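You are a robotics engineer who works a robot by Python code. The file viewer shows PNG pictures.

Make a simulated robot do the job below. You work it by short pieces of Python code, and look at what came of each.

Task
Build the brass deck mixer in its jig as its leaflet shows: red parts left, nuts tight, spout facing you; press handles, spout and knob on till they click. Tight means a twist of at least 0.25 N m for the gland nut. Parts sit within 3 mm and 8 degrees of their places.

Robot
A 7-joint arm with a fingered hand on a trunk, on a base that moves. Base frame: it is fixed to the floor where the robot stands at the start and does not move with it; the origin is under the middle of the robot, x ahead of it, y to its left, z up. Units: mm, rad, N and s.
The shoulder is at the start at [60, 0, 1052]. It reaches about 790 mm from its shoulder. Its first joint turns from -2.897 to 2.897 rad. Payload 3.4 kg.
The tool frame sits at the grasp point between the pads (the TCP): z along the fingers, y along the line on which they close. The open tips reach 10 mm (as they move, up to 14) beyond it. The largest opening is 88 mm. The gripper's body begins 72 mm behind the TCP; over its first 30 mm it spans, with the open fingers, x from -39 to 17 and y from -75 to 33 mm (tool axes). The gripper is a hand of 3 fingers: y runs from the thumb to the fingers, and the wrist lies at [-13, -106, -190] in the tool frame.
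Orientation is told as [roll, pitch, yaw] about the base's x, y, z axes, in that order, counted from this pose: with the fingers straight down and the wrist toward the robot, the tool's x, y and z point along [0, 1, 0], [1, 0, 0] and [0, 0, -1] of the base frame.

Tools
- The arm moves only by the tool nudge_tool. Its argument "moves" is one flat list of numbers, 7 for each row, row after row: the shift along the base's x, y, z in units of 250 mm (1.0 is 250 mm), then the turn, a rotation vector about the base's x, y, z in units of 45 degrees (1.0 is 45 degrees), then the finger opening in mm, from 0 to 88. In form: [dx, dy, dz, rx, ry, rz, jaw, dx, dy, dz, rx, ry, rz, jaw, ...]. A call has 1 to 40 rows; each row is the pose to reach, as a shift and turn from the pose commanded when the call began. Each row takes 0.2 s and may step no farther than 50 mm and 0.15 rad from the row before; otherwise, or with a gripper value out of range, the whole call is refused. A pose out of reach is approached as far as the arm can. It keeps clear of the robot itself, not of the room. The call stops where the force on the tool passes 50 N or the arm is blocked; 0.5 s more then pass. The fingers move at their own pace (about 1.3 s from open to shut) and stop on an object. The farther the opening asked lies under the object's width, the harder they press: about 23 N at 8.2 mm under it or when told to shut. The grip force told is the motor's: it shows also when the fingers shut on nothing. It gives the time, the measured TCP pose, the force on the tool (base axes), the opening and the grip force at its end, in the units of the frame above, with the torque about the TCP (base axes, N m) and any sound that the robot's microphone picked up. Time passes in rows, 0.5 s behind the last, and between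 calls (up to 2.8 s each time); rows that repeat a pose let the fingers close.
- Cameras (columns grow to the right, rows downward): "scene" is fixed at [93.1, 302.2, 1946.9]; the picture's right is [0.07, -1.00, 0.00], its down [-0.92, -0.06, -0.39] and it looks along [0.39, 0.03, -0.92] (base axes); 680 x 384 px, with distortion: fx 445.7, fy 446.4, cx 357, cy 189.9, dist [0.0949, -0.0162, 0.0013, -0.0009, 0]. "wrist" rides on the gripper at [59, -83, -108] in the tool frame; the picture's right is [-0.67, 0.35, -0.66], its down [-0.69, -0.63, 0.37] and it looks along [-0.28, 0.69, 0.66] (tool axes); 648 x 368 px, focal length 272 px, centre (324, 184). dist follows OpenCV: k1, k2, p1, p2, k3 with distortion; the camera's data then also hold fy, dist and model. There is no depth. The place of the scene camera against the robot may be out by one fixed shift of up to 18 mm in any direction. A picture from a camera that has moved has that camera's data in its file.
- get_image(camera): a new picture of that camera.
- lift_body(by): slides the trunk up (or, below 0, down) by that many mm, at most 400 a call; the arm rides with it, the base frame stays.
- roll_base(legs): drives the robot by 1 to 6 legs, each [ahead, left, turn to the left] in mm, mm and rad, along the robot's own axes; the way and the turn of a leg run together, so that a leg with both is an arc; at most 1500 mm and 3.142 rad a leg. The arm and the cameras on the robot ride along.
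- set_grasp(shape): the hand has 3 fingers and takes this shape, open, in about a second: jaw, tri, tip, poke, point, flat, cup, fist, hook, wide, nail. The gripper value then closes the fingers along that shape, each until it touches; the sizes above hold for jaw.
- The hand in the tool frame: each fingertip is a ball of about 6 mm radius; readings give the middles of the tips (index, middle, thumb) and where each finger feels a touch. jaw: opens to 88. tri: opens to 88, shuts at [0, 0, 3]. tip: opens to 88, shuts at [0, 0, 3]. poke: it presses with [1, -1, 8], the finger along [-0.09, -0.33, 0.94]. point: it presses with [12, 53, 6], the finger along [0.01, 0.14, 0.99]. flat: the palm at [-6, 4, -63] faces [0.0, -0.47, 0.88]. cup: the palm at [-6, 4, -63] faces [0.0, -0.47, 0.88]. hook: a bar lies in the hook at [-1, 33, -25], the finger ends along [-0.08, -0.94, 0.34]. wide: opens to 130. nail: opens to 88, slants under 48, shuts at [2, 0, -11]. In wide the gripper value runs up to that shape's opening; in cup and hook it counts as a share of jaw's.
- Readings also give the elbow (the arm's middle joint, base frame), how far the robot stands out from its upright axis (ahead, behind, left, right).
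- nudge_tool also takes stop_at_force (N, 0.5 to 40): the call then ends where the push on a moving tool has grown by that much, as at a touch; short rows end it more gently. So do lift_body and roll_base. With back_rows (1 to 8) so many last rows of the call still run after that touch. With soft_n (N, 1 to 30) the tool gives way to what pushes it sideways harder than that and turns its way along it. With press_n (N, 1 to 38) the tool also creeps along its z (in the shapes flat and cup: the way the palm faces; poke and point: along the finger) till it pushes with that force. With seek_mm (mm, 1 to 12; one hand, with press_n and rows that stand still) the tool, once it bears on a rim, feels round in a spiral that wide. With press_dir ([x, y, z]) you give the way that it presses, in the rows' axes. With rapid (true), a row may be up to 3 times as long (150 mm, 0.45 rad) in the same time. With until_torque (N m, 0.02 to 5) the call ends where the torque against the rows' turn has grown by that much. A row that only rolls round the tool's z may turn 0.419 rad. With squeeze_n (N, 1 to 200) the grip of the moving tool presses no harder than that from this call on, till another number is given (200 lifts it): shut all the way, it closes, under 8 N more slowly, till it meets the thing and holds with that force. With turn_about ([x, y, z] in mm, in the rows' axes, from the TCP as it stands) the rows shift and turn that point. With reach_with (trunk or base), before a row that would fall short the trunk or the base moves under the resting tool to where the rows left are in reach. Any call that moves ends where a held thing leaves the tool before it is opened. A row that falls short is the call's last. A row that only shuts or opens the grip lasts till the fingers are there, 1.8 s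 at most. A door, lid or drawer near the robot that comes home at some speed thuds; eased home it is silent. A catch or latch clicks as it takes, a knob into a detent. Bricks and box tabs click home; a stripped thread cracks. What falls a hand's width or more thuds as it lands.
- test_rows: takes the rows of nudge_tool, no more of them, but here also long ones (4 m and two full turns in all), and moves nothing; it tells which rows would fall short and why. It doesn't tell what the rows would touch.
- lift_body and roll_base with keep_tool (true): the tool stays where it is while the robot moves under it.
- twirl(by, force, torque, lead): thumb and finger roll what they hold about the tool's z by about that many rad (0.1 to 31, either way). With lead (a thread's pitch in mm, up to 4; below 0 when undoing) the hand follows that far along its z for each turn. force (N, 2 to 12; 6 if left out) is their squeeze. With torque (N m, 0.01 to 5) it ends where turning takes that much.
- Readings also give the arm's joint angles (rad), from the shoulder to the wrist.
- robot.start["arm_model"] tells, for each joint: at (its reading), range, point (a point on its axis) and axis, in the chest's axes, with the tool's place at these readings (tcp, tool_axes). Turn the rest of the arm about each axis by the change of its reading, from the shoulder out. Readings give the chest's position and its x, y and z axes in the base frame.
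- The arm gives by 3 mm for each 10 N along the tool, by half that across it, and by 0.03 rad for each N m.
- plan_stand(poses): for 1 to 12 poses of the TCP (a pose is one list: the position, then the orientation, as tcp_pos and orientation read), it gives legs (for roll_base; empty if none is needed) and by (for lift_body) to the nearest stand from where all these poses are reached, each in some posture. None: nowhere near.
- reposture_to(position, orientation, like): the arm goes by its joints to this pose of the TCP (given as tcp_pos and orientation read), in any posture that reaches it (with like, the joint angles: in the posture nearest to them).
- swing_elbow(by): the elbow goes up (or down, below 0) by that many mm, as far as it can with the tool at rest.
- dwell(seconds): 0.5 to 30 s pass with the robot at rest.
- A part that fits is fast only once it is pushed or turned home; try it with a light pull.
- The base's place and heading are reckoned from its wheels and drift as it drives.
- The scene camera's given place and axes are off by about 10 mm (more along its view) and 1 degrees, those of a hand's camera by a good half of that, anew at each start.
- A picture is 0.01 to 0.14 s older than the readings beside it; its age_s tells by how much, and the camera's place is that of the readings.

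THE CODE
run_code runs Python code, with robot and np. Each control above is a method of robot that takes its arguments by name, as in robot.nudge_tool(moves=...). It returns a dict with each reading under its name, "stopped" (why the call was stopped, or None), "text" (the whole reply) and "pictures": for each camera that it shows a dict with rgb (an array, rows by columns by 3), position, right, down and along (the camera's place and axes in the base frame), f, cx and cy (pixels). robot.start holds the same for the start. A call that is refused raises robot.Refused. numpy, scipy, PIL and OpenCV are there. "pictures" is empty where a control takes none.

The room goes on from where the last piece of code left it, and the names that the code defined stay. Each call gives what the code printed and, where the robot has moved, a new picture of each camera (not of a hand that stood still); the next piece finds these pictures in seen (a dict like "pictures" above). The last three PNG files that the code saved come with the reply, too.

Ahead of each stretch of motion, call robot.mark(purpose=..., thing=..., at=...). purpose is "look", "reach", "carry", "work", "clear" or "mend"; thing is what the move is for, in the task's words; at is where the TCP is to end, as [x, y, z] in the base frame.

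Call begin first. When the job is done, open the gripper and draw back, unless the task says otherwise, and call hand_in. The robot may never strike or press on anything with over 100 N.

Request:
begin()

```text
The code runs in /workdir/runs/start0.
time_s: 0.0
tcp_pos: [134.0, 333.3, 1109.8]
orientation: [-0.001, -0.001, 0.0]
wrist_force: [0.2, -0.1, -0.2]
ft_torque: [-0.03, 0.01, -0.02]
finger_gap: 87.5
finger_force: 0.0
shape: jaw
fingertips: [[5.2, 49.3, 1.9], [-8.5, 49.7, 3.4], [0.7, -50.1, 1.0]]
joint angles: [-1.731, -0.096, -0.059, 1.82, -0.649, 1.508, 1.745]
elbow: [59.8, 10.7, 1313.9]
trunk travel left (down, up): [-525.0, 65.0]
robot x, y, heading: [-2.5, 0.1, 0.001]
stands out: [245.0, 245.0, 411.0, 236.0]
chest position: [-0.2, 1.2, 1051.8]
chest axes: [[1.0, 0.0, 0.0009], [0.0, 1.0, -0.0009], [-0.0009, 0.0009, 1.0]]
at 0 s; pictures: scene, wrist
```

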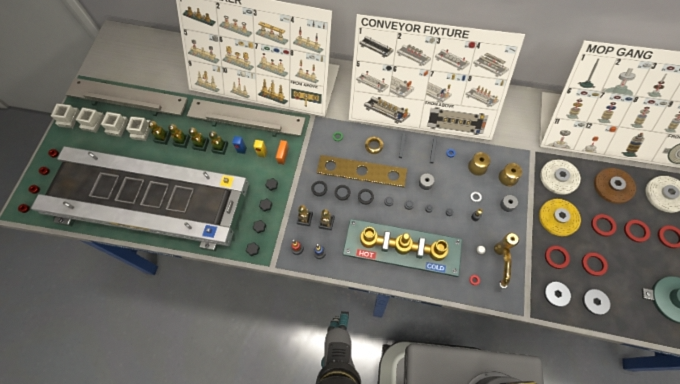

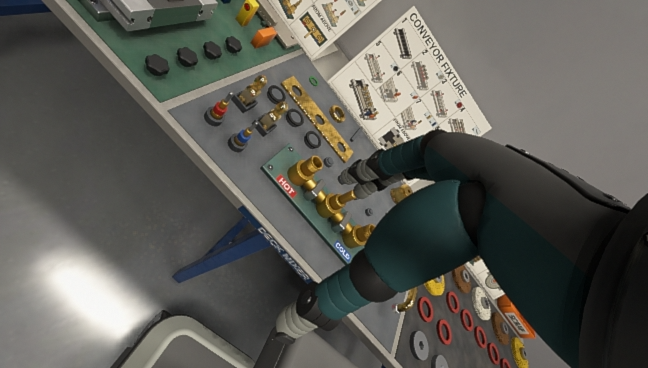

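```python
import cv2, json
from PIL import Image
print(robot.start.keys())
print(robot.start['text'])
print(robot.start['arm_model'])
for k,v in robot.start['pictures'].items():
    print(k,{a:(b if a!='rgb' else b.shape) for a,b in v.items()})
def up(img,box,s,name):
    x0,y0,x1,y1=box
    c=img[y0:y1,x0:x1]
    c=cv2.resize(c,None,fx=s,fy=s,interpolation=cv2.INTER_CUBIC)
    Image.fromarray(c).save(name)
sc=robot.start['pictures']['scene']['rgb']
up(sc,(170,0,345,120),7,'a.png')
up(sc,(270,110,540,320),5,'b.png')
print([m for m in dir(robot) if not m.startswith('_')])
```

```text
dict_keys(['stopped', 'text', 'time_s', 'tcp_pos', 'orientation', 'wrist_force', 'ft_torque', 'finger_gap', 'finger_force', 'shape', 'fingertips', 'joint angles', 'elbow', 'trunk travel left (down, up)', 'robot x, y, heading', 'stands out', 'chest position', 'chest axes', 'pictures', 'arm_model'])
time_s: 0.0
tcp_pos: [134.0, 333.3, 1109.8]
orientation: [-0.001, -0.001, 0.0]
wrist_force: [0.2, -0.1, -0.2]
ft_torque: [-0.03, 0.01, -0.02]
finger_gap: 87.5
finger_force: 0.0
shape: jaw
fingertips: [[5.2, 49.3, 1.9], [-8.5, 49.7, 3.4], [0.7, -50.1, 1.0]]
joint angles: [-1.731, -0.096, -0.059, 1.82, -0.649, 1.508, 1.745]
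elbow: [59.8, 10.7, 1313.9]
trunk travel left (down, up): [-525.0, 65.0]
robot x, y, heading: [-2.5, 0.1, 0.001]
stands out: [245.0, 245.0, 411.0, 236.0]
chest position: [-0.2, 1.2, 1051.8]
chest axes: [[1.0, 0.0, 0.0009], [0.0, 1.0, -0.0009], [-0.0009, 0.0009, 1.0]]
{'at': [-1.73049, -0.09564, -0.05952, 1.82108, -0.64891, 1.50779, 1.74463], 'range': [[-2.86234, 2.86234], [-1.46608, 2.05949], [-2.56563, 2.56563], [0.03491, 2.56563], [-2.86234, 2.86234], [-2.00713, 2.00713], [-3.00197, 3.00197]], 'point': [[60.8, -0.9, -153.2], [61.0, -1.0, 0.3], [62.2, -8.4, 78.1], [61.8, 8.1, 262.8], [51.5, 111.1, 281.4], [30.3, 318.7, 249.0], [72.4, 318.8, 193.1]], 'axis': [[-0.0009, 0.0009, -1.0], [-0.9873, -0.1591, 0.0008], [0.0161, -0.0952, 0.9953], [-0.9949, -0.1003, 0.0065], [-0.1001, 0.9831, -0.1532], [-0.7872, -0.1724, -0.5921], [0.601, 0.0007, -0.7993]], 'slides': [False, False, False, False, False, False, False], 'tcp': [136.0, 331.6, 59.1], 'tool_axes': [[0.0, 1.0, 0.0009], [1.0, 0.0, -0.0011], [-0.0011, 0.0009, -1.0]]}
scene {'position': array([  93.1,  302.2, 1946.9]), 'right': array([ 0.0673, -0.9977,  0.    ]), 'down': array([-0.918 , -0.0619, -0.3918]), 'along': array([ 0.3909,  0.0264, -0.92  ]), 'f': 445.7, 'cx': 357.0, 'cy': 189.9, 'fy': 446.4, 'dist': array([ 0.0949, -0.0162,  0.0013, -0.0009,  0.    ]), 'model': 'radial', 'age_s': 0.041, 'rgb': (384, 680, 3)}
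wrist {'position': array([  50.3,  393.2, 1217.8]), 'right': array([ 0.3478, -0.6692,  0.6566]), 'down': array([-0.6292, -0.6858, -0.3658]), 'along': array([ 0.6952, -0.2859, -0.6596]), 'f': 272.5, 'cx': 324.0, 'cy': 184.0, 'age_s': 0.05, 'rgb': (368, 648, 3)}
['Refused', 'start']
at 0 s; pictures: a.png, b.png
```

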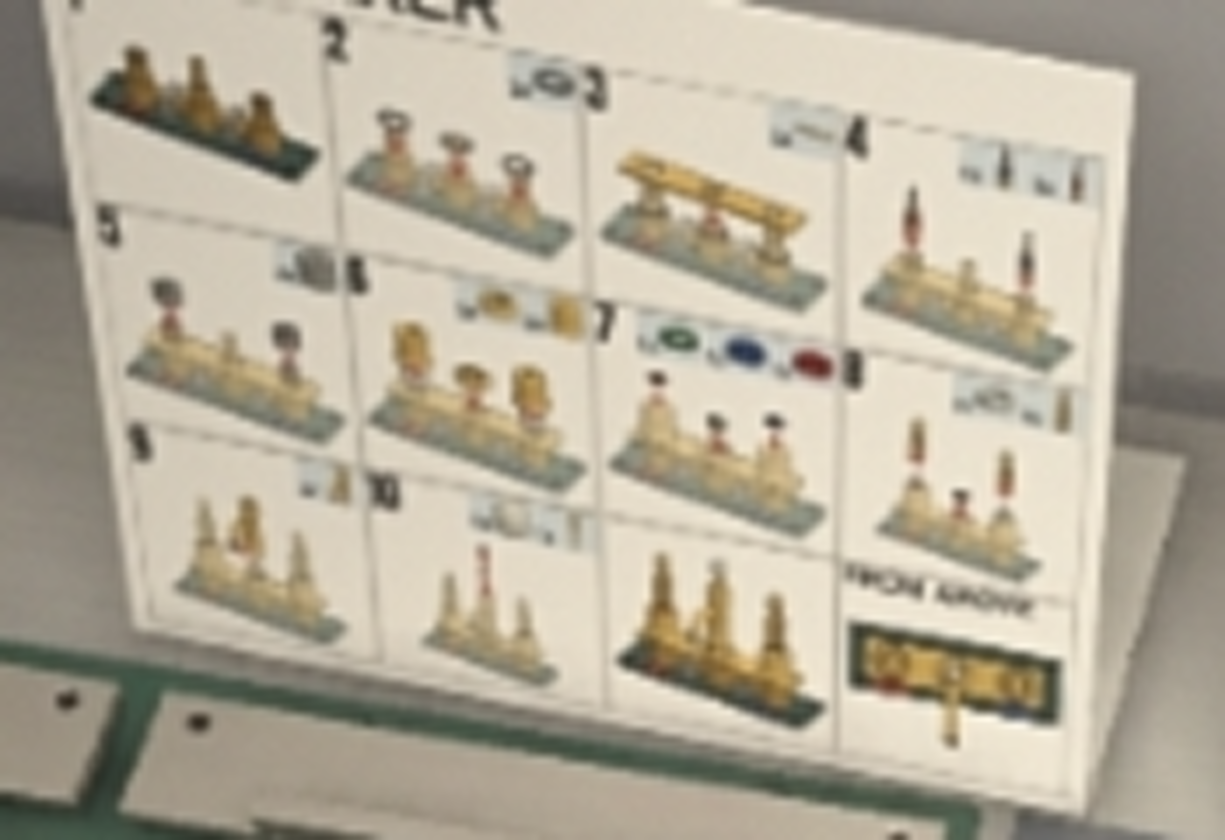

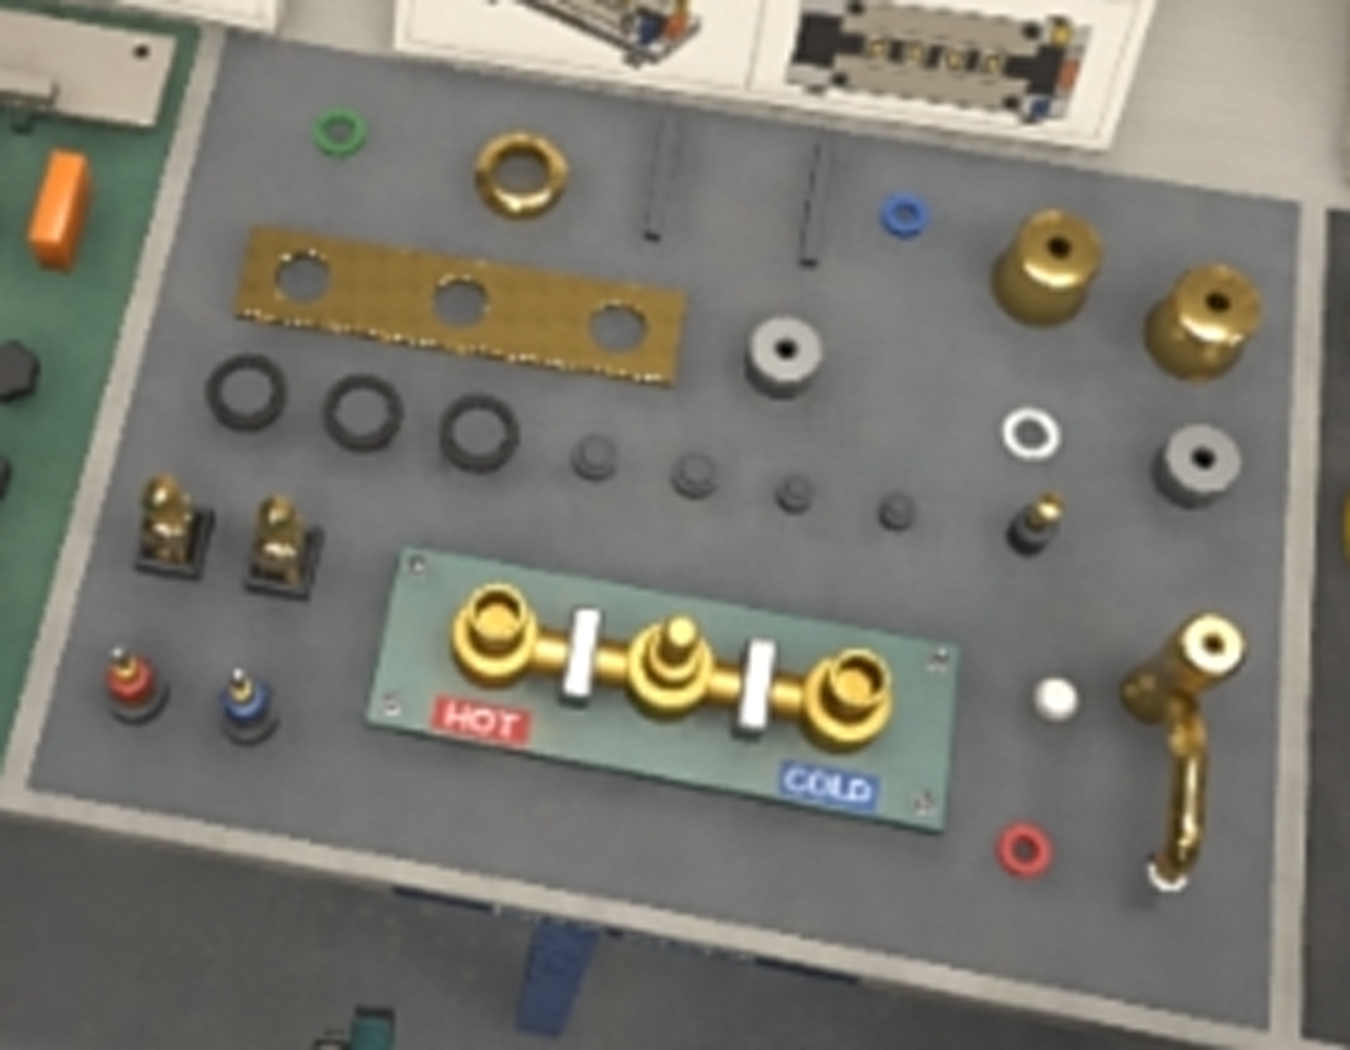

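```python
from scipy.spatial.transform import Rotation as Rot
def ray(cam,u,v):
    fx=cam['f']; fy=cam.get('fy',fx)
    if 'dist' in cam and cam['dist'] is not None:
        K=np.array([[fx,0,cam['cx']],[0,fy,cam['cy']],[0,0,1]])
        x,y=cv2.undistortPoints(np.array([[[u,v]]],float),K,np.array(cam['dist'],float))[0,0]
    else:
        x,y=(u-cam['cx'])/fx,(v-cam['cy'])/fy
    d=x*np.array(cam['right'])+y*np.array(cam['down'])+np.array(cam['along'])
    return np.array(cam['position'],float),d/np.linalg.norm(d)
def onz(cam,u,v,z):
    p,d=ray(cam,u,v); return p+d*(z-p[2])/d[2]
def proj(cam,P):
    P=np.atleast_2d(np.array(P,float))-np.array(cam['position'])
    X=np.stack([P@cam['right'],P@cam['down'],P@cam['along']],1)
    fx=cam['f']; fy=cam.get('fy',fx)
    x=X[:,0]/X[:,2]; y=X[:,1]/X[:,2]
    if 'dist' in cam and cam['dist'] is not None:
        k1,k2,p1,p2,k3=cam['dist']; r2=x*x+y*y; f=1+k1*r2+k2*r2**2+k3*r2**3
        x,y=x*f+2*p1*x*y+p2*(r2+2*x*x), y*f+p1*(r2+2*y*y)+2*p2*x*y
    return np.stack([fx*x+cam['cx'],fy*y+cam['cy']],1)
def tri(obs):
    A=np.zeros((3,3));b=np.zeros(3);rs=[]
    for cam,u,v in obs:
        p,d=ray(cam,u,v);M=np.eye(3)-np.outer(d,d);A+=M;b+=M@p;rs.append((p,M))
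    X=np.linalg.solve(A,b)
    return X,[round(float(np.linalg.norm(M@(X-p))),1) for p,M in rs]
np.set_printoptions(precision=2,suppress=True,linewidth=160)
S0=robot.start['pictures']['scene'];W0=robot.start['pictures']['wrist']
print(tri([(S0,366.4,254),(W0,287,186)]))
print(tri([(S0,435.6,267.2),(W0,343,251)]))
print(tri([(S0,337.5,136),(W0,313,82)]))
print(tri([(S0,374,144.5),(W0,337,113)]))
def avg(camera,n=8):
    ims=[];c=None
    for i in range(n):
        r=robot.get_image(camera=camera)
        c=r['pictures'][camera]; ims.append(c['rgb'].astype(float))
    c=dict(c); c['rgb']=np.clip(np.mean(ims,0),0,255).round().astype(np.uint8); c['fl']=np.mean(ims,0)
    return c
Sa=avg('scene',10); Wa=avg('wrist',6)
up(Wa['rgb'],(180,0,480,280),4,'a.png')
up(Sa['rgb'],(0,0,680,384),2,'b.png')
r=robot.get_image(camera='scene'); print(r['text'])
```

```text
(array([390.93, 293.09, 823.2 ]), [5.6, 5.6])
(array([367.15, 118.35, 827.41]), [4.8, 4.8])
(array([746.31, 397.63, 801.96]), [6.2, 6.2])
(array([719.78, 291.15, 811.46]), [4.3, 4.3])
taken
at 0 s; pictures: a.png, b.png
```

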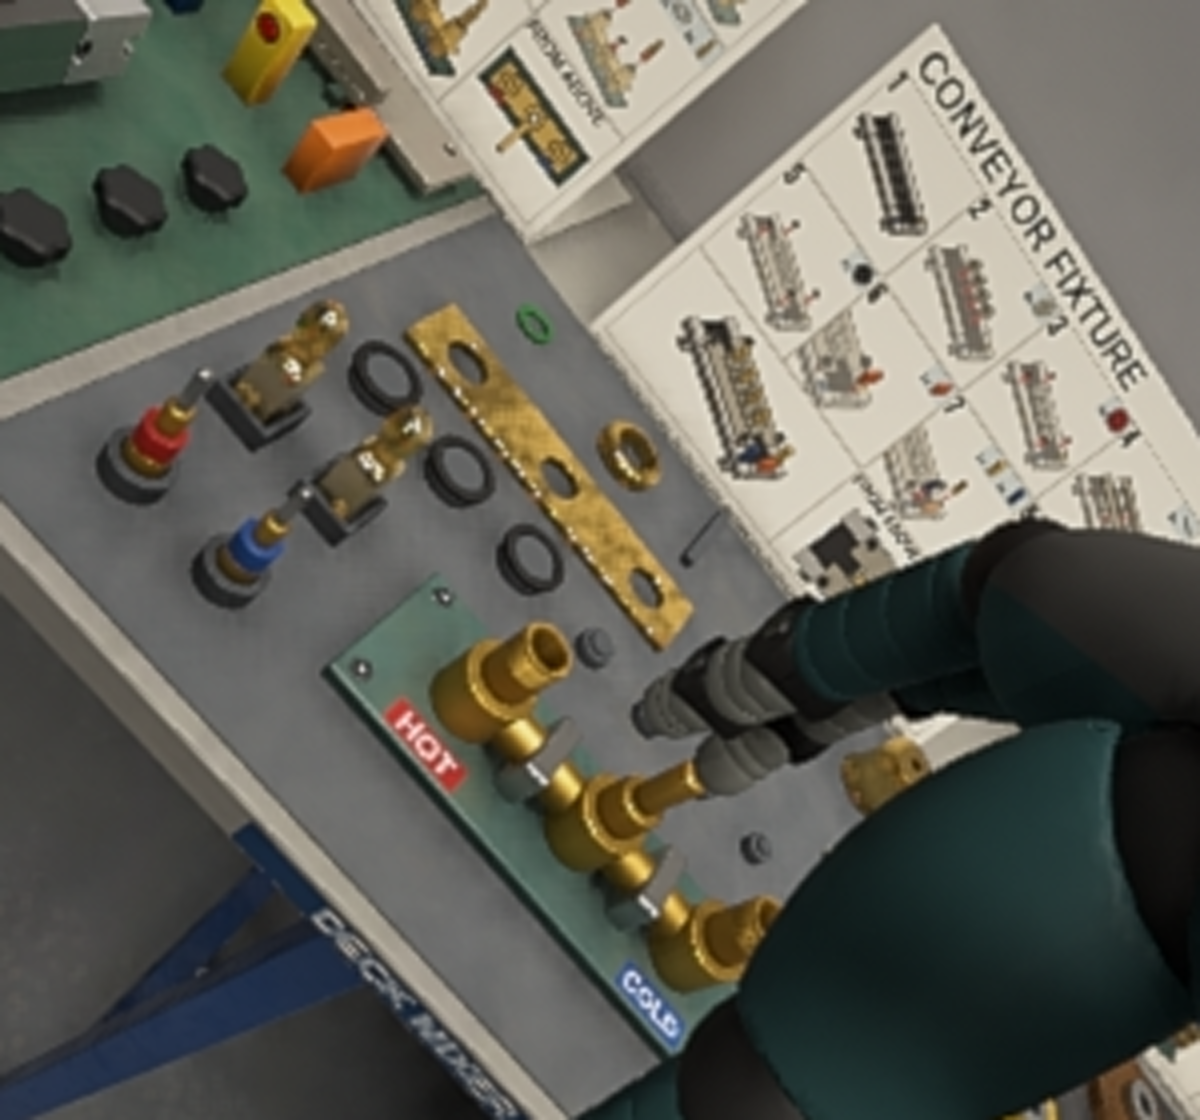

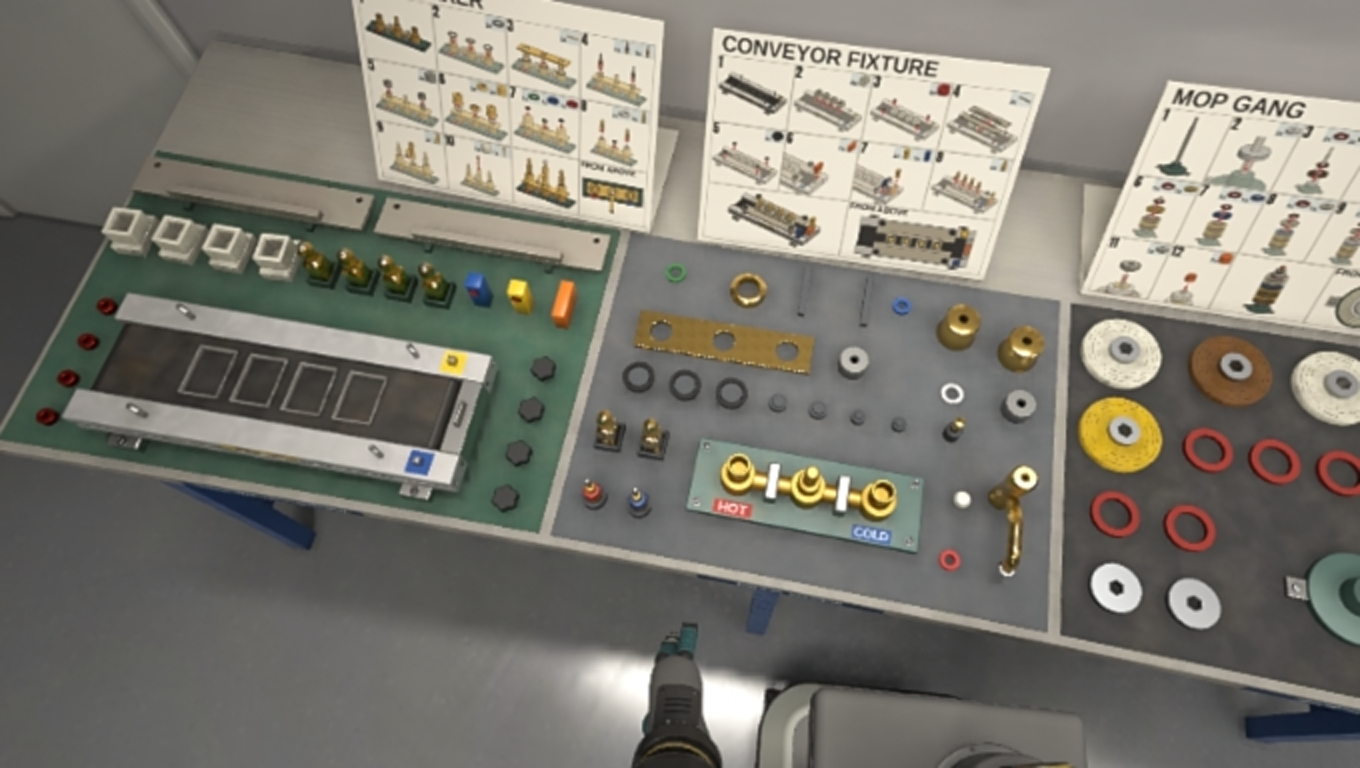

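```python
def f5(x,y): return (270+x/5-0.4,110+y/5-0.4)
pts=dict(green=(339,132),gnut=(521,175),pin1=(660,175),pin2=(815,205),blue=(904,215),sh1=(1040,285),sh2=(1196,340),plL=(302,276),plM=(460,301),plR=(618,326),nut1=(783,362),nut2=(1196,470),white=(1031,433),rod=(1030,535),g1=(246,392),g2=(363,412),g3=(479,433),s1=(594,458),s2=(695,476),s3=(794,494),s4=(897,511),h1=(175,545),h2=(283,565),cR=(137,697),cB=(248,718),knob=(1056,698),red=(1024,850),spout=(1150,695),bL=(494,640),bM=(670,675),bR=(846,707),mFL=(28,790),mFR=(1268,1030),mBR=(1298,203),mBL=(226,30))
for k,(x,y) in pts.items(): print(k,onz(S0,*f5(x,y),815))
print('leaf',onz(S0,188,90,815),onz(S0,324,115,815))
p,d=ray(S0,332,10); print(p,d)
print(tri([(S0,324.3,115),(W0,180+530/4,243/4)]))
print(tri([(S0,357,14.5),(W0,180+935/4,22/4)]))
print(tri([(S0,349.5,119),(W0,180+592/4,328/4)]))
up(Sa['rgb'],(170,0,345,120),8,'a.png')
up(Sa['rgb'],(400,120,540,310),7,'b.png')
up(Sa['rgb'],(275,120,420,280),8,'c.png')
```

```text
green [739.83 402.93 815.  ]
gnut [718.72 295.89 815.  ]
pin1 [724.02 216.01 815.  ]
pin2 [710.33 127.17 815.  ]
blue [707.15  76.81 815.  ]
sh1 [667.7    1.88 815.  ]
sh2 [639.33 -81.78 815.  ]
plL [645.73 415.99 815.  ]
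plM [636.16 325.89 815.  ]
plR [626.64 236.66 815.  ]
nut1 [610.75 144.61 815.  ]
nut2 [561.78 -76.74 815.  ]
white [577.36  10.09 815.  ]
rod [518.18  12.89 815.  ]
g1 [572.63 440.37 815.  ]
g2 [565.03 374.93 815.  ]
g3 [556.87 310.42 815.  ]
s1 [546.41 246.91 815.  ]
s2 [539.64 191.76 815.  ]
s3 [532.88 138.22 815.  ]
s4 [526.92  83.09 815.  ]
h1 [481.28 469.23 815.  ]
h2 [473.85 410.44 815.  ]
cR [396.98 479.26 815.  ]
cB [389.57 420.55 815.  ]
knob [429.37   3.25 815.  ]
red [349.4   22.96 815.  ]
spout [434.58 -44.73 815.  ]
bL [439.89 295.49 815.  ]
bM [427.28 202.52 815.  ]
bR [416.64 111.15 815.  ]
mFL [345.2  528.57 815.  ]
mFR [271.64 -89.59 815.  ]
mBR [ 728.79 -143.54  815.  ]
mBL [803.91 475.37 815.  ]
leaf [864.24 861.2  815.  ] [807.88 448.44 815.  ]
[  93.1  302.2 1946.9] [ 0.7   0.1  -0.71]
(array([812.33, 441.57, 806.82]), [7.0, 7.0])
(array([ 946.48,  355.5 , 1068.98]), [4.2, 4.2])
(array([804.22, 367.19, 805.54]), [5.5, 5.5])
at 0 s; pictures: a.png, b.png, c.png
```

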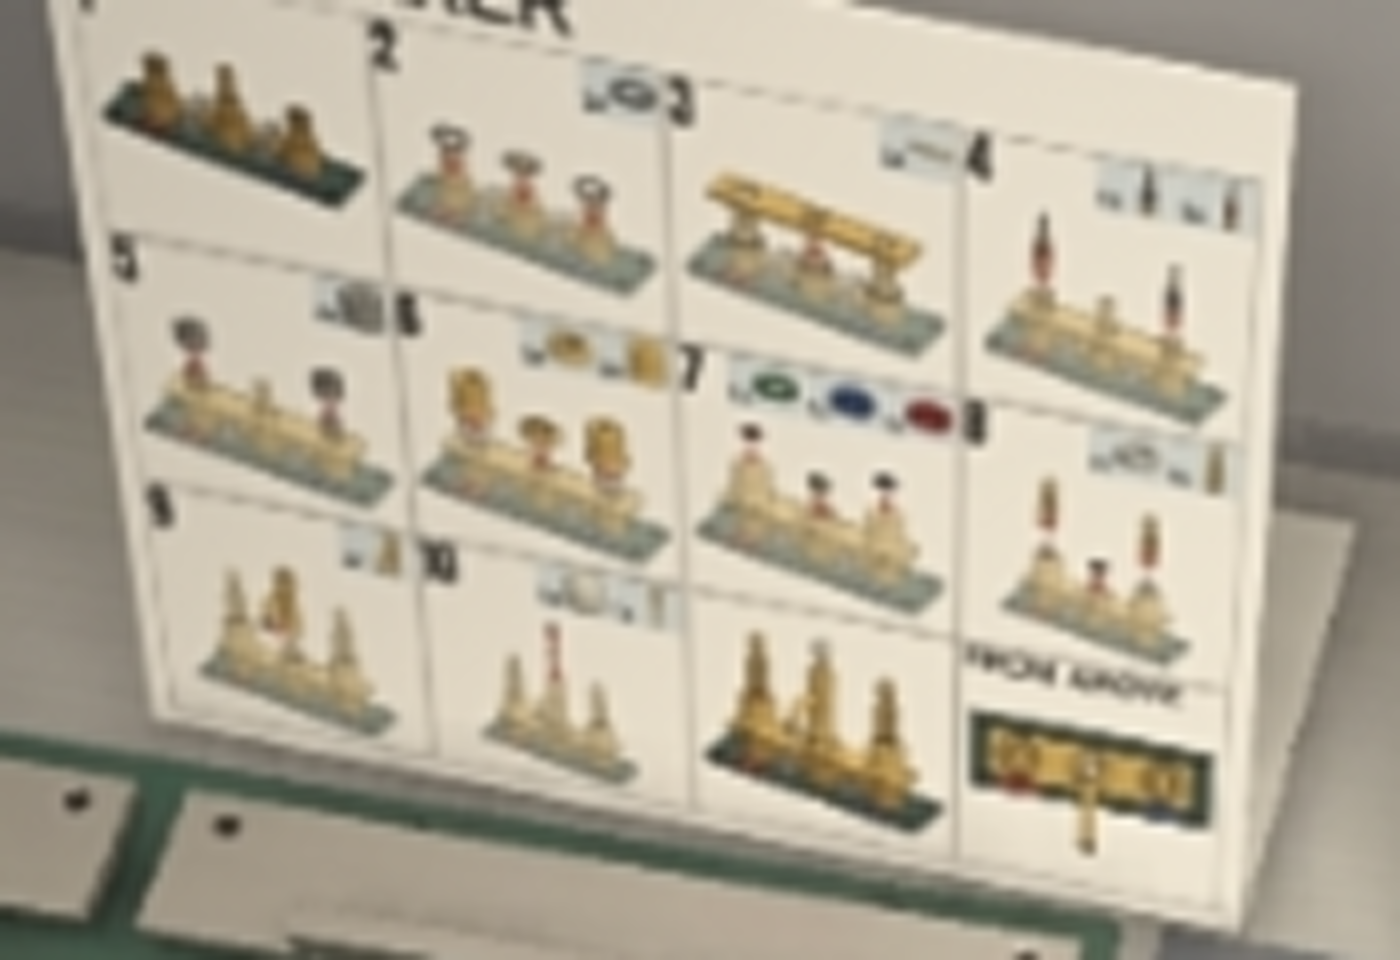

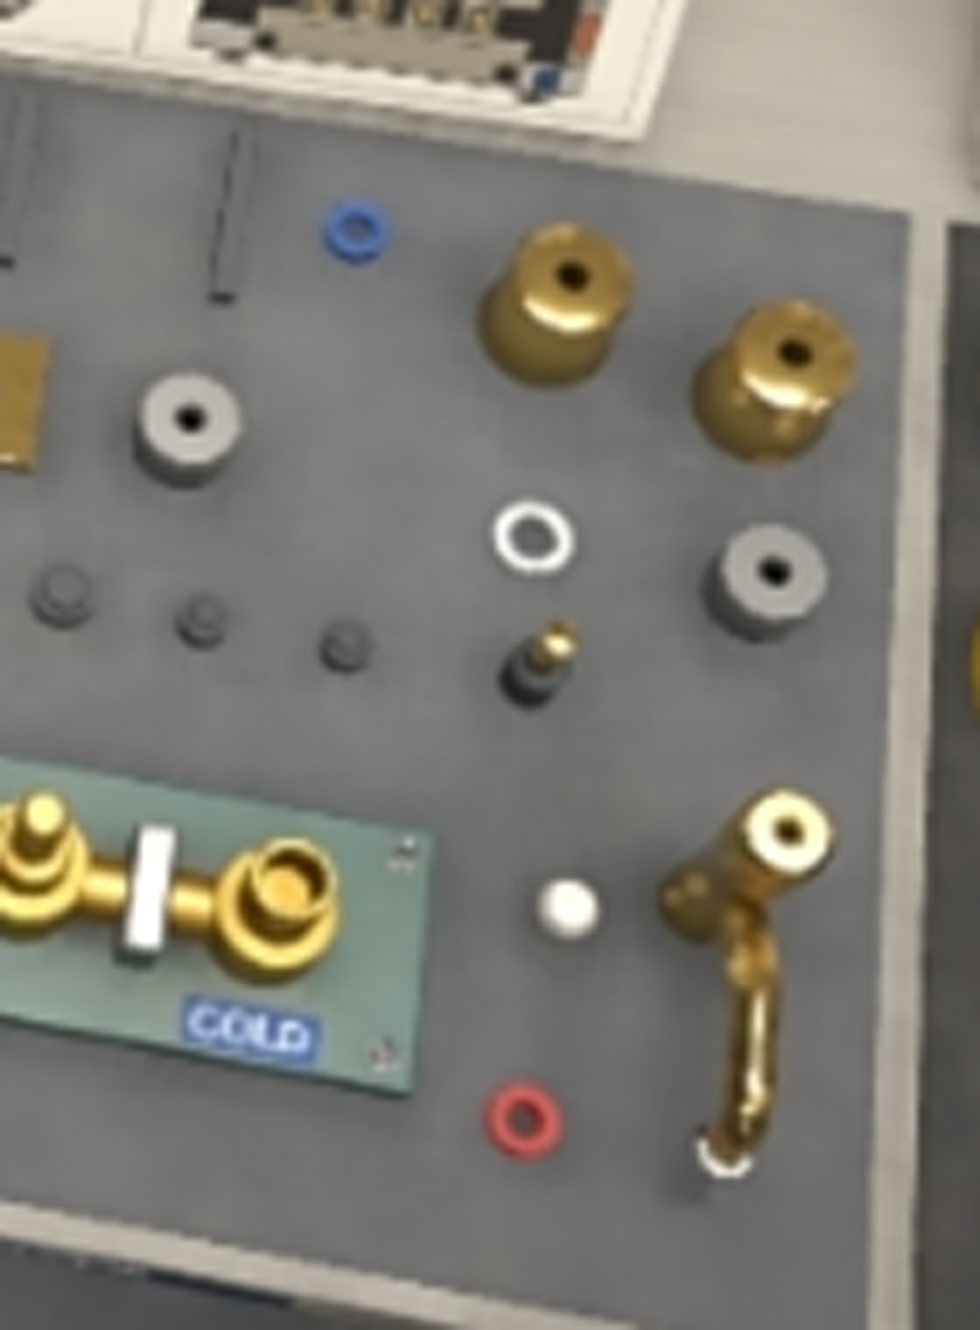

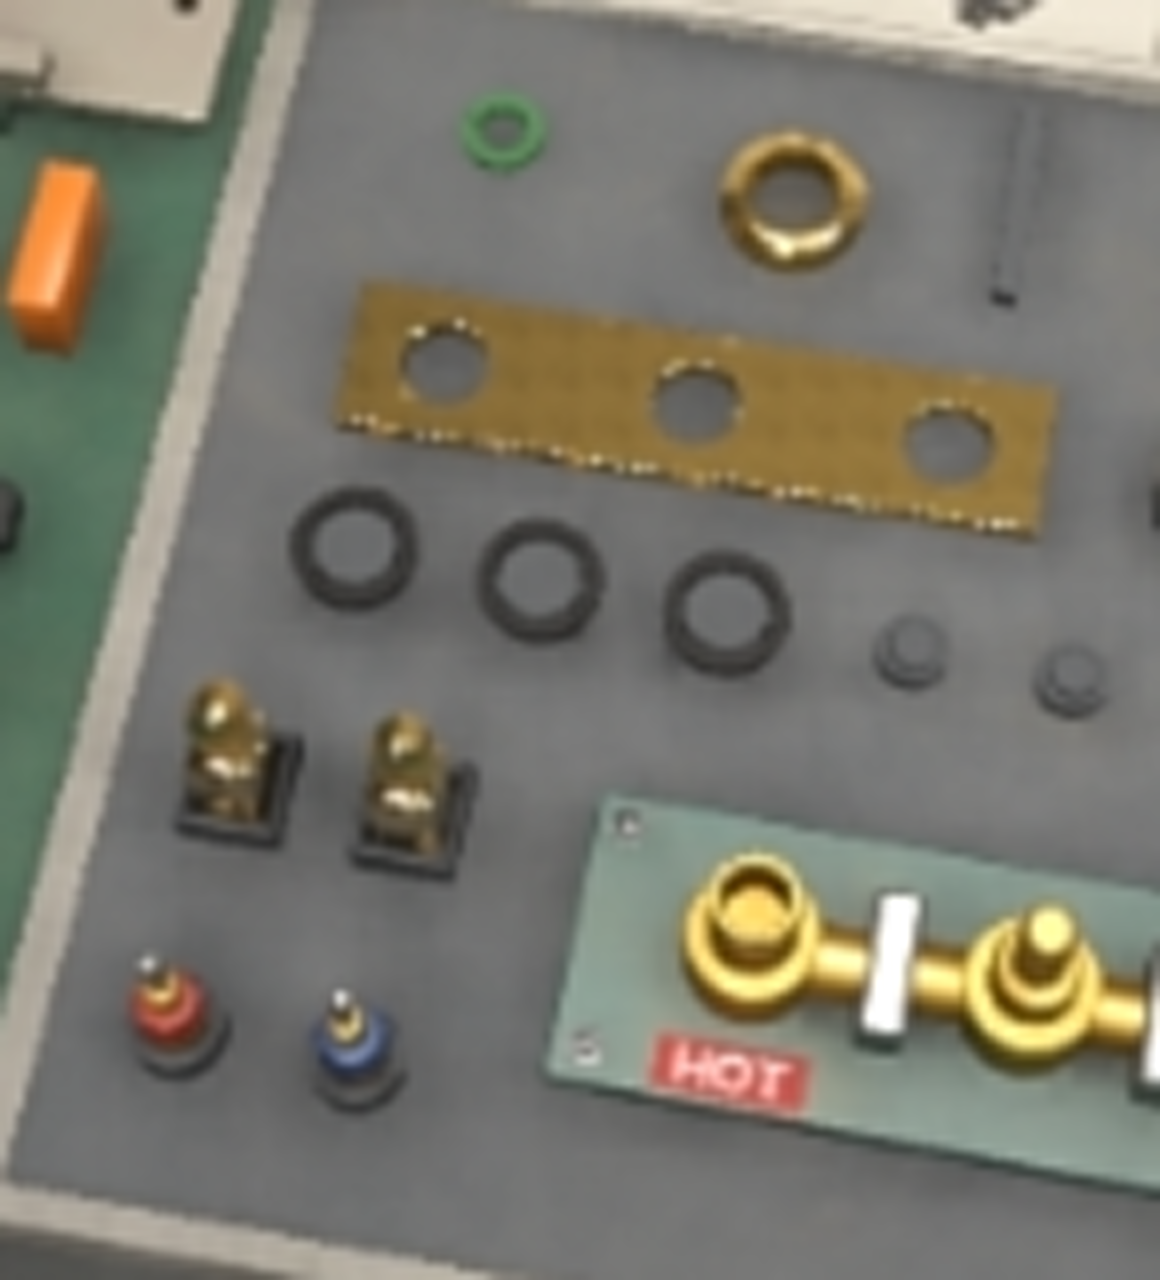

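```python
print('leg',onz(S0,379,316,0),onz(S0,152,273,0), onz(S0,625,368,0))
print('base corner',onz(S0,385,345,300),onz(S0,385,345,200), onz(S0,408,345,500),onz(S0,540,358,500))
R0=np.array([[0,1,0],[1,0,0],[0,0,-1.]]).T
def Rof(o): return Rot.from_euler('xyz',o).as_matrix()@R0
def oof(R): return Rot.from_matrix(R@R0.T).as_euler('xyz')
by=-0.126
poses=[[740,403,820,0,0,0.3],[719,296,820,0,0,0],[707,77,820,0,0,by],[640,-82,850,0,0,-0.4],[397,479,850,0,0,0.5],[349,23,820,0,0,-0.5],[427,202,860,0,0,by],[427,202,1020,0,0,by],[440,295,870,0,0,by],[417,111,870,0,0,by],[435,-45,920,0,0,by]]
r=robot.plan_stand(poses=poses); print(r['text'])
up(Sa['rgb'],(300,270,620,384),4,'a.png')
```

```text
leg [352.29 226.85   0.  ] [ 473.8 1212.9    0. ] [ 236.42 -741.58    0.  ]
base corner [218.17 213.36 300.  ] [225.77 207.97 200.  ] [208.01 154.45 500.  ] [ 203.97 -235.86  500.  ]
legs: None
by: None
at 0 s; pictures: scene, wrist, a.png
```

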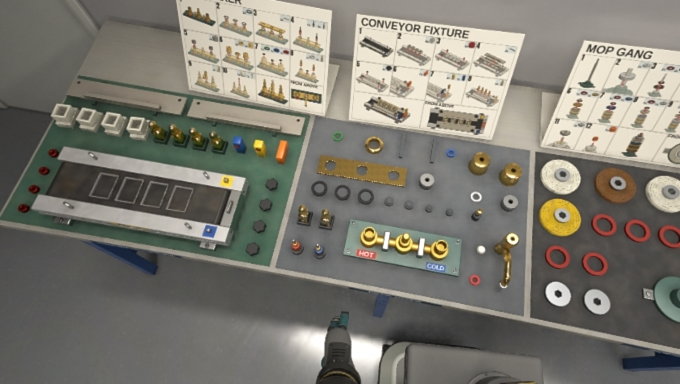

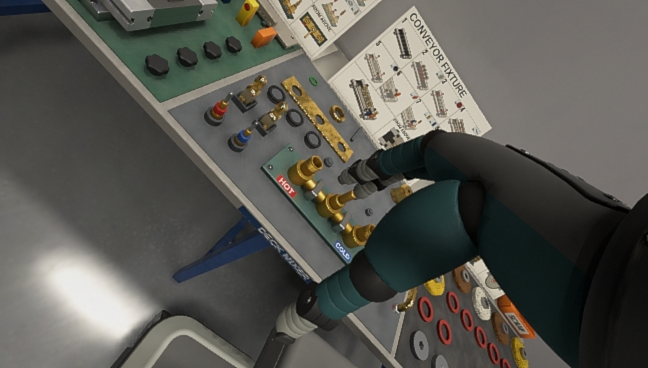

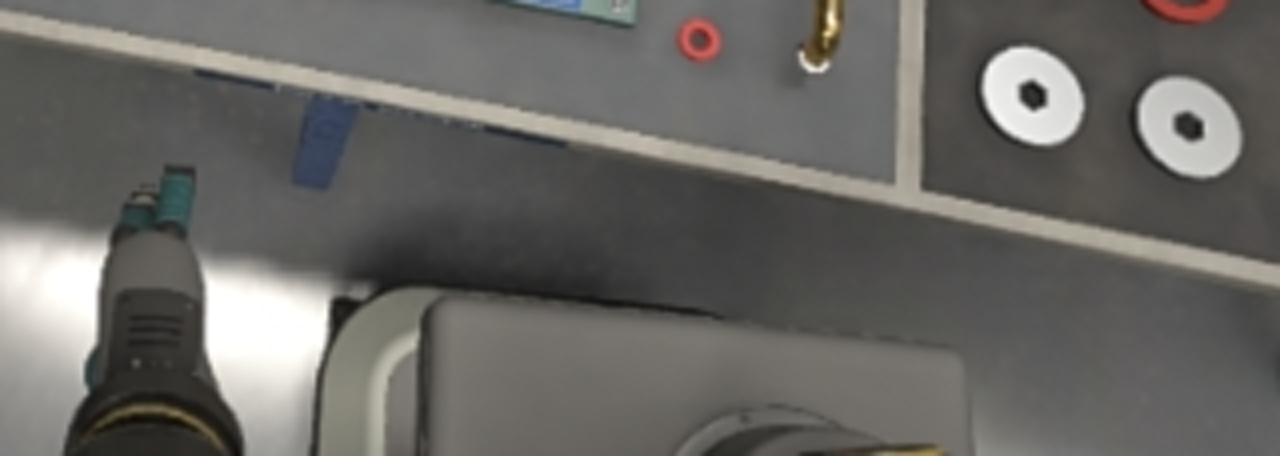

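```python
from scipy.optimize import least_squares
AM=robot.start['arm_model']
q0=np.array(AM['at']);QR=np.array(AM['range']);PT=np.array(AM['point']);AX=np.array(AM['axis'],float);AX/=np.linalg.norm(AX,axis=1)[:,None]
T0p=np.array(AM['tcp']);T0R=np.array(AM['tool_axes']).T
def fk(q):
    R=np.eye(3);t=np.zeros(3);pts=[]
    for i in range(7):
        pts.append(R@PT[i]+t)
        Ri=Rot.from_rotvec(AX[i]*(q[i]-q0[i])).as_matrix()
        t=R@(PT[i]-Ri@PT[i])+t;R=R@Ri
    return R@T0p+t,R@T0R,np.array(pts)
def ik(p,R,qi,w=0.02,qref=None):
    qref=qi if qref is None else qref
    def f(q):
        a,b,_=fk(q)
        return np.r_[a-p,200*Rot.from_matrix(b@R.T).as_rotvec(),w*(q-qref)]
    s=least_squares(f,np.clip(qi,QR[:,0]+.021,QR[:,1]-.021),bounds=(QR[:,0]+.02,QR[:,1]-.02))
    return s.x,np.linalg.norm(s.fun[:6])
qi=q0.copy()
for z in [-232,-170,-100,-30]:
  out=[]
  for d in [150,200,250,300,400,500,600,650,680,700,720,740]:
    best=None
    for qs in [np.array([0,0.5,0,1.5,0,1.0,0]),np.array([0,1.2,0,0.5,0,0.5,0]),np.array([0,-0.1,0,2.2,0,.5,0])]:
        q,e=ik(np.array([60+d,0,z]),R0,qs)
        if best is None or e<best[1]: best=(q,e)
    out.append((d,round(best[1],1)))
    if z==-232: print(d,best[0],best[1])
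  print(z,out)
for p in poses:
    r=robot.plan_stand(poses=[p]); print(p,r['legs'],r['by'])
```

```text
150 [ 2.1   1.91  1.39  2.55 -1.74  1.37  0.37] 131.5351657664387
200 [ 1.65  1.46  1.44  2.55 -1.8   1.15  0.91] 99.53545929017648
250 [ 1.63  2.04  1.48  2.55  0.93 -1.6  -2.34] 65.35235164835879
300 [ 1.61  2.04  1.45  2.55  0.79 -1.52 -2.3 ] 29.91461356079515
400 [ 0.08  0.4   0.04  2.31 -0.06 -0.22  0.02] 3.2564478267170027e-06
500 [ 0.06  0.64  0.04  1.87 -0.02 -0.02 -0.02] 2.080339050164616e-06
600 [ 0.04  0.94  0.02  1.31 -0.    0.24 -0.03] 2.1482894138940414e-06
650 [ 0.03  1.16  0.02  0.89  0.    0.44 -0.03] 2.7058302108395148e-06
680 [ 0.02  1.48  0.01  0.31  0.01  0.71 -0.03] 2.4425338457439098e-05
700 [ 0.    1.52 -0.14  0.24  0.17  0.69 -0.05] 14.618029384939565
720 [ 0.01  1.53 -0.09  0.24  0.11  0.63 -0.03] 29.744734815759795
740 [ 0.01  1.54 -0.02  0.24  0.02  0.58 -0.01] 45.144370538185036
-232 [(150, np.float64(131.5)), (200, np.float64(99.5)), (250, np.float64(65.4)), (300, np.float64(29.9)), (400, np.float64(0.0)), (500, np.float64(0.0)), (600, np.float64(0.0)), (650, np.float64(0.0)), (680, np.float64(0.0)), (700, np.float64(14.6)), (720, np.float64(29.7)), (740, np.float64(45.1))]
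-170 [(150, np.float64(128.9)), (200, np.float64(96.5)), (250, np.float64(63.8)), (300, np.float64(30.2)), (400, np.float64(0.0)), (500, np.float64(0.0)), (600, np.float64(0.0)), (650, np.float64(0.0)), (680, np.float64(0.0)), (700, np.float64(13.3)), (720, np.float64(28.0)), (740, np.float64(42.9))]
-100 [(150, np.float64(102.8)), (200, np.float64(75.5)), (250, np.float64(46.7)), (300, np.float64(16.7)), (400, np.float64(0.0)), (500, np.float64(0.0)), (600, np.float64(0.0)), (650, np.float64(0.0)), (680, np.float64(3.5)), (700, np.float64(17.5)), (720, np.float64(31.7)), (740, np.float64(46.1))]
-30 [(150, np.float64(57.8)), (200, np.float64(38.9)), (250, np.float64(16.3)), (300, np.float64(0.0)), (400, np.float64(0.0)), (500, np.float64(0.0)), (600, np.float64(0.0)), (650, np.float64(0.0)), (680, np.float64(13.7)), (700, np.float64(27.1)), (720, np.float64(40.8)), (740, np.float64(54.7))]
[740, 403, 820, 0, 0, 0.3] [[225.0, 525.0, 0.0]] -200.0
[719, 296, 820, 0, 0, 0] [[75.0, 225.0, 0.0]] 0.0
[707, 77, 820, 0, 0, -0.126] [[75.0, 75.0, 0.0]] 0.0
[640, -82, 850, 0, 0, -0.4] [[75.0, 75.0, 0.0]] 0.0
[397, 479, 850, 0, 0, 0.5] [[0.0, 75.0, 0.0]] 0.0
[349, 23, 820, 0, 0, -0.5] [[-75.0, 0.0, 0.0]] 0.0
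[427, 202, 860, 0, 0, -0.126] [] 0.0
[427, 202, 1020, 0, 0, -0.126] [] 0.0
[440, 295, 870, 0, 0, -0.126] [] 0.0
[417, 111, 870, 0, 0, -0.126] [] 0.0
[435, -45, 920, 0, 0, -0.126] [] 0.0
at 0 s; pictures: scene, wrist
```

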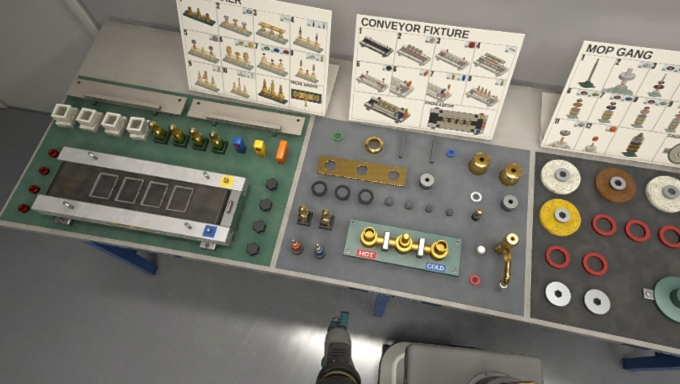

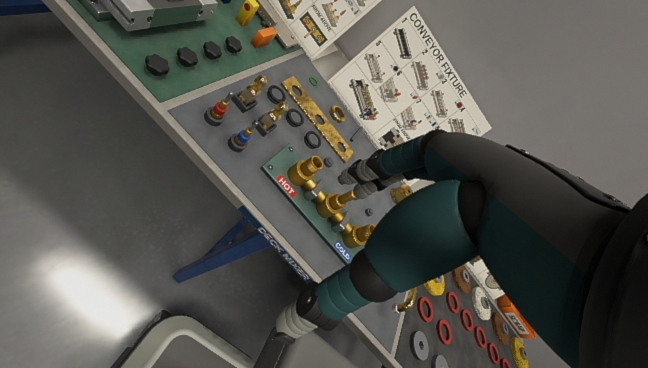

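```python
LOG=[]   # wrist pictures with readings
def brief(r):
    print('stop:',r.get('stopped'),'| t',r.get('time_s'),'tcp',r.get('tcp_pos'),'o',r.get('orientation'),'F',r.get('wrist_force'),'T',r.get('ft_torque'),'gap',r.get('finger_gap'),'gf',r.get('finger_force'))
robot.mark(purpose='reach',thing='deck mixer parts',at=[164,608,1110])
r=robot.roll_base(legs=[[30,275,0]]); print(r['text'])
ST=r
```

```text
time_s: 2.2
tcp_pos: [163.5, 610.6, 1108.4]
orientation: [-0.003, -0.003, 0.0]
wrist_force: [-0.8, 0.0, -0.3]
ft_torque: [0.04, -0.02, 0.01]
finger_gap: 87.6
finger_force: 0.0
shape: jaw
fingertips: [[5.2, 49.3, 1.9], [-8.5, 49.7, 3.4], [0.7, -50.1, 1.0]]
joint angles: [-1.73, -0.094, -0.059, 1.82, -0.649, 1.508, 1.744]
elbow: [88.3, 288.4, 1314.9]
trunk travel left (down, up): [-525.0, 65.0]
robot x, y, heading: [29.6, 276.6, 0.002]
stands out: [249.0, 249.0, 412.0, 255.0]
chest position: [28.7, 277.9, 1051.4]
chest axes: [[1.0, -0.0002, 0.0009], [0.0002, 1.0, -0.0012], [-0.0009, 0.0012, 1.0]]
at 2 s; pictures: scene, wrist
```

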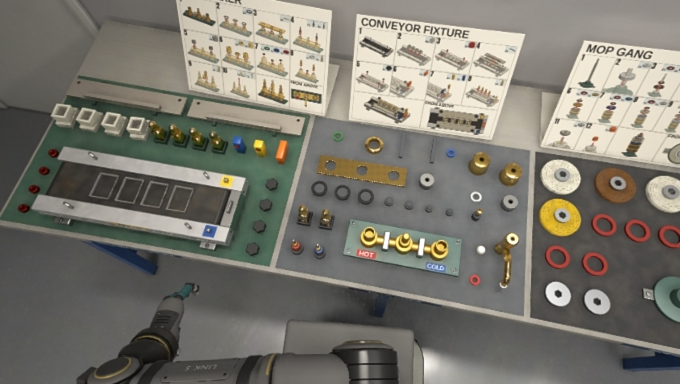

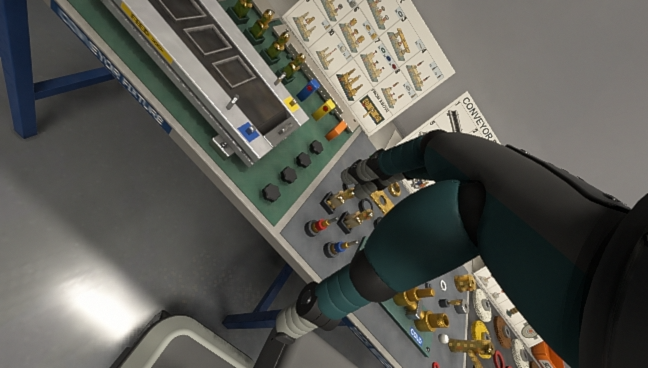

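```python
from scipy.spatial.transform import Slerp
W1=avg('wrist',4)
def logpic(name,c):
    c=dict(c); c['name']=name; c['tcp']=np.array(ST['tcp_pos']); c['o']=np.array(ST['orientation']); LOG.append(c); return c
W0a=dict(Wa); W0a['name']='start'; W0a['tcp']=np.array(robot.start['tcp_pos']); W0a['o']=np.array(robot.start['orientation']); LOG.append(W0a)
W1=logpic('stand',W1)
for c in LOG:
    Rt=Rof(c['o']); print(Rt.T@(c['position']-c['tcp']), Rt.T@c['right'],Rt.T@c['down'],Rt.T@c['along'])
Rt=Rof(W0a['o']); CP=Rt.T@(W0a['position']-W0a['tcp']); CR=Rt.T@np.stack([W0a['right'],W0a['down'],W0a['along']],1)
def camat(p,R):
    M=R@CR
    return dict(position=np.array(p)+R@CP,right=M[:,0],down=M[:,1],along=M[:,2],f=272.5,cx=324,cy=184)
def cur(): return np.array(ST['tcp_pos'],float),Rof(ST['orientation'])
def asR(o):
    o=np.array(o,float)
    if o.ndim==0: return Rof([0,0,float(o)])
    return o if o.shape==(3,3) else Rof(o)
def mkrows(wps,jaw0,step=42,rstep=0.13,rnd=35,start=None,ease=True):
    """wps: list of (pos, orient, jaw). corners rounded by rnd mm"""
    p0,Rs=start if start is not None else cur()
    P=[p0]+[np.array(w[0],float) for w in wps];Rl=[Rs]+[asR(w[1]) for w in wps];J=[jaw0]+[w[2] for w in wps]
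    L=[max(np.linalg.norm(P[i+1]-P[i])/step,np.linalg.norm(Rot.from_matrix(Rl[i+1]@Rl[i].T).as_rotvec())/rstep,1e-3) for i in range(len(wps))]
    S=np.r_[0,np.cumsum(L)];sl=Slerp(S,Rot.from_matrix(np.array(Rl)));P=np.array(P)
    def pos(s):
        for i in range(1,len(S)-1):
            la=np.linalg.norm(P[i]-P[i-1]);lb=np.linalg.norm(P[i+1]-P[i])
            if la<1 or lb<1: continue
            d=min(rnd,la*.45,lb*.45)
            sa=S[i]-L[i-1]*d/la;sb=S[i]+L[i]*d/lb
            if sa<s<sb:
                t=(s-sa)/(sb-sa);A=P[i]+(P[i-1]-P[i])*d/la;B=P[i]+(P[i+1]-P[i])*d/lb
                return (1-t)**2*A+2*t*(1-t)*P[i]+t*t*B
        return np.array([np.interp(s,S,P[:,k]) for k in range(3)])
    tot=S[-1]
    if ease and tot>1.2:
        n=int(np.ceil(tot+1.0)); w=np.ones(n); w[0]=0.55; w[-1]=0.45
        ss=np.cumsum(w)/w.sum()*tot
    else:
        n=int(np.ceil(tot)); ss=np.arange(1,n+1)/n*tot
    ss[-1]=tot
    rows=[]
    for s in ss:
        rv=Rot.from_matrix(sl(min(s,tot)).as_matrix()@Rs.T).as_rotvec()
        rows.append(np.r_[(pos(s)-p0)/250,rv/(np.pi/4),np.interp(s,S,J)])
    return np.array(rows)
def flat(rows): return [round(float(x),5) for x in np.array(rows).ravel()]
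Lc=np.array([905,645,940.])
corn=np.array([[815,445,810],[868,858,810],[1008,840,1075],[955,427,1075]])
for p,o in [([660,560,1090],[0,-0.5,0.25]),([680,560,1080],[0,-0.7,0.1]),([680,560,1080],[0.3,-0.7,0.1]),([690,560,1060],[-0.4,-0.7,0.1]),([690,560,1060],[-0.7,-0.5,0.2])]:
    c=camat(p,Rof(o)); print(p,o,c['position'],np.linalg.norm(c['position']-Lc)); print(proj(c,corn).round().tolist())
```

```text
[  59.79  -83.59 -108.14] [-0.67  0.35 -0.66] [-0.69 -0.63  0.37] [-0.29  0.69  0.66]
[  58.77  -83.57 -108.73] [-0.67  0.35 -0.66] [-0.69 -0.63  0.37] [-0.28  0.69  0.66]
[660, 560, 1090] [0, -0.5, 0.25] [ 523.89  586.96 1144.83] 436.53821657577794
[[243.0, 374.0], [73.0, 141.0], [243.0, 44.0], [398.0, 233.0]]
[680, 560, 1080] [0, -0.7, 0.1] [ 541.1   606.16 1108.86] 403.05018469608177
[[211.0, 417.0], [-68.0, 155.0], [176.0, 37.0], [362.0, 231.0]]
[680, 560, 1080] [0.3, -0.7, 0.1] [ 536.32  570.87 1118.68] 416.3471285095349
[[284.0, 457.0], [39.0, 238.0], [203.0, 101.0], [406.0, 241.0]]
[690, 560, 1060] [-0.4, -0.7, 0.1] [ 567.76  645.41 1064.52] 359.4958983401966
[[128.0, 363.0], [-326.0, -92.0], [169.0, -95.0], [322.0, 205.0]]
[690, 560, 1060] [-0.7, -0.5, 0.2] [ 574.41  654.32 1058.71] 351.37835820113554
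[[96.0, 284.0], [-240.0, -325.0], [270.0, -158.0], [322.0, 195.0]]
at 2 s; pictures: none, as the robot has not moved
```

```python
print(tri([(W0,180+530/4,243/4),(W1,369.5,136)]),tri([(W1,455.5,71),(S0,332,10)]),tri([(W1,283,16),(S0,188,90)]))
handpoly=np.array([[338,175],[375,148],[435,128],[500,143],[648,205],[648,368],[250,368],[275,312],[305,280],[350,260],[380,215],[400,190],[345,190]],np.float32)
def chest(): return np.array(ST['chest position'])
def reach(p,R,qi=None):
    qi=np.array([0,0.6,0,1.6,0,0.2,0]) if qi is None else qi
    return ik(np.array(p)-chest(),R,qi)
corn=np.array([[830,455,835],[880,850,835],[995,835,1045],[945,440,1045]])
edge=np.array([corn[i]*(1-t)+corn[(i+1)%4]*t for i in range(4) for t in np.linspace(0,1,6)])
def cost(x):
    p=x[:3]*100;R=Rof(x[3:]);c=camat(p,R);uv=proj(c,edge)
    pen=0
    for u,v in uv:
        pen+=max(0,8-u)+max(0,u-640)+max(0,8-v)+max(0,v-360)+max(0,cv2.pointPolygonTest(handpoly,(float(u),float(v)),True)+5)
    w=p+R@np.array([-13,-106,-190]);d=np.linalg.norm(w-(chest()+[60,0,0]))
    pen+=max(0,d-520)*3+max(0,1010-p[2])+max(0,p[0]-740)
    q=proj(c,corn); a=min(np.linalg.norm(q[0]-q[3])/240,np.linalg.norm(q[1]-q[2])/240,np.linalg.norm(q[0]-q[1])/400,np.linalg.norm(q[2]-q[3])/400)
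    return pen-300*a+25*np.sum(x[3:]**2)
from scipy.optimize import minimize
for x0 in [[6.6,5.6,10.9,0,-0.5,0.25],[6.4,6.0,10.5,0,-0.3,0.1],[6.6,5.4,10.5,0,-0.4,0.5]]:
    s=minimize(cost,x0,method='Nelder-Mead',options=dict(maxiter=3000,adaptive=True)); p=s.x[:3]*100; c=camat(p,Rof(s.x[3:]))
    print(s.x,s.fun,c['position'],proj(c,corn).round().tolist(),reach(p,Rof(s.x[3:])))
```

```text
(array([812.1 , 434.64, 806.18]), [0.3, 0.3]) (array([ 952.77,  420.81, 1071.15]), [3.2, 3.2]) (array([861.88, 854.55, 815.52]), [5.7, 5.7])
[ 7.3   5.09 10.82  0.   -0.49  0.23] -203.01644479779102 [ 594.74  538.5  1138.5 ] [[205.0, 360.0], [8.0, 95.0], [183.0, 8.0], [360.0, 226.0]] (array([-0.51,  0.67, -0.24,  1.13, -0.09,  0.22,  0.25]), np.float64(5.080843872841661e-06))
[ 7.03  5.46 10.9  -0.   -0.47  0.11] -204.21836625314592 [ 573.22  591.75 1148.22] [[230.0, 346.0], [8.0, 107.0], [179.0, 8.0], [361.0, 221.0]] (array([-0.83,  0.7 , -0.57,  1.13, -0.23,  0.34,  0.65]), np.float64(8.198964765921842e-06))
[ 7.4   4.81 10.15  0.   -0.65  0.33] -188.75833974760425 [ 595.81  494.63 1051.  ] [[209.0, 360.0], [10.0, 73.0], [197.0, 8.0], [378.0, 207.0]] (array([-0.16,  0.72,  0.16,  1.37, -0.09, -0.24, -0.03]), np.float64(1.4156149034259852e-06))
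at 2 s; pictures: none, as the robot has not moved
```

```python
JAW=88.
def go(wps,test=True,show=True,**kw):
    global ST,JAW
    mk={k:kw.pop(k) for k in ['step','rstep','rnd','ease','start'] if k in kw}
    hold=kw.pop('hold',0)
    rows=mkrows(wps,JAW,**mk)
    if hold: rows=np.vstack([rows]+[rows[-1:]]*hold)
    if test:
        t=robot.test_rows(moves=flat(rows))
        if test=='only' or 'short' in t['text'].lower() and 'no row' not in t['text'].lower():
            print('TEST:',t['text']); return None
    r=robot.nudge_tool(moves=flat(rows),**kw); ST=r; JAW=float(rows[-1][6])
    if show: brief(r)
    return r
go([([715,520,1085],[0,-0.48,0.18],88)],test='only')
```

```text
TEST: every row is in reach
fingertips at the last pose, as now bent (base frame): [[759.0, 532.0, 1108.0], [762.0, 518.0, 1107.0], [673.0, 511.0, 1063.0]]
at 2 s; pictures: scene, wrist
```

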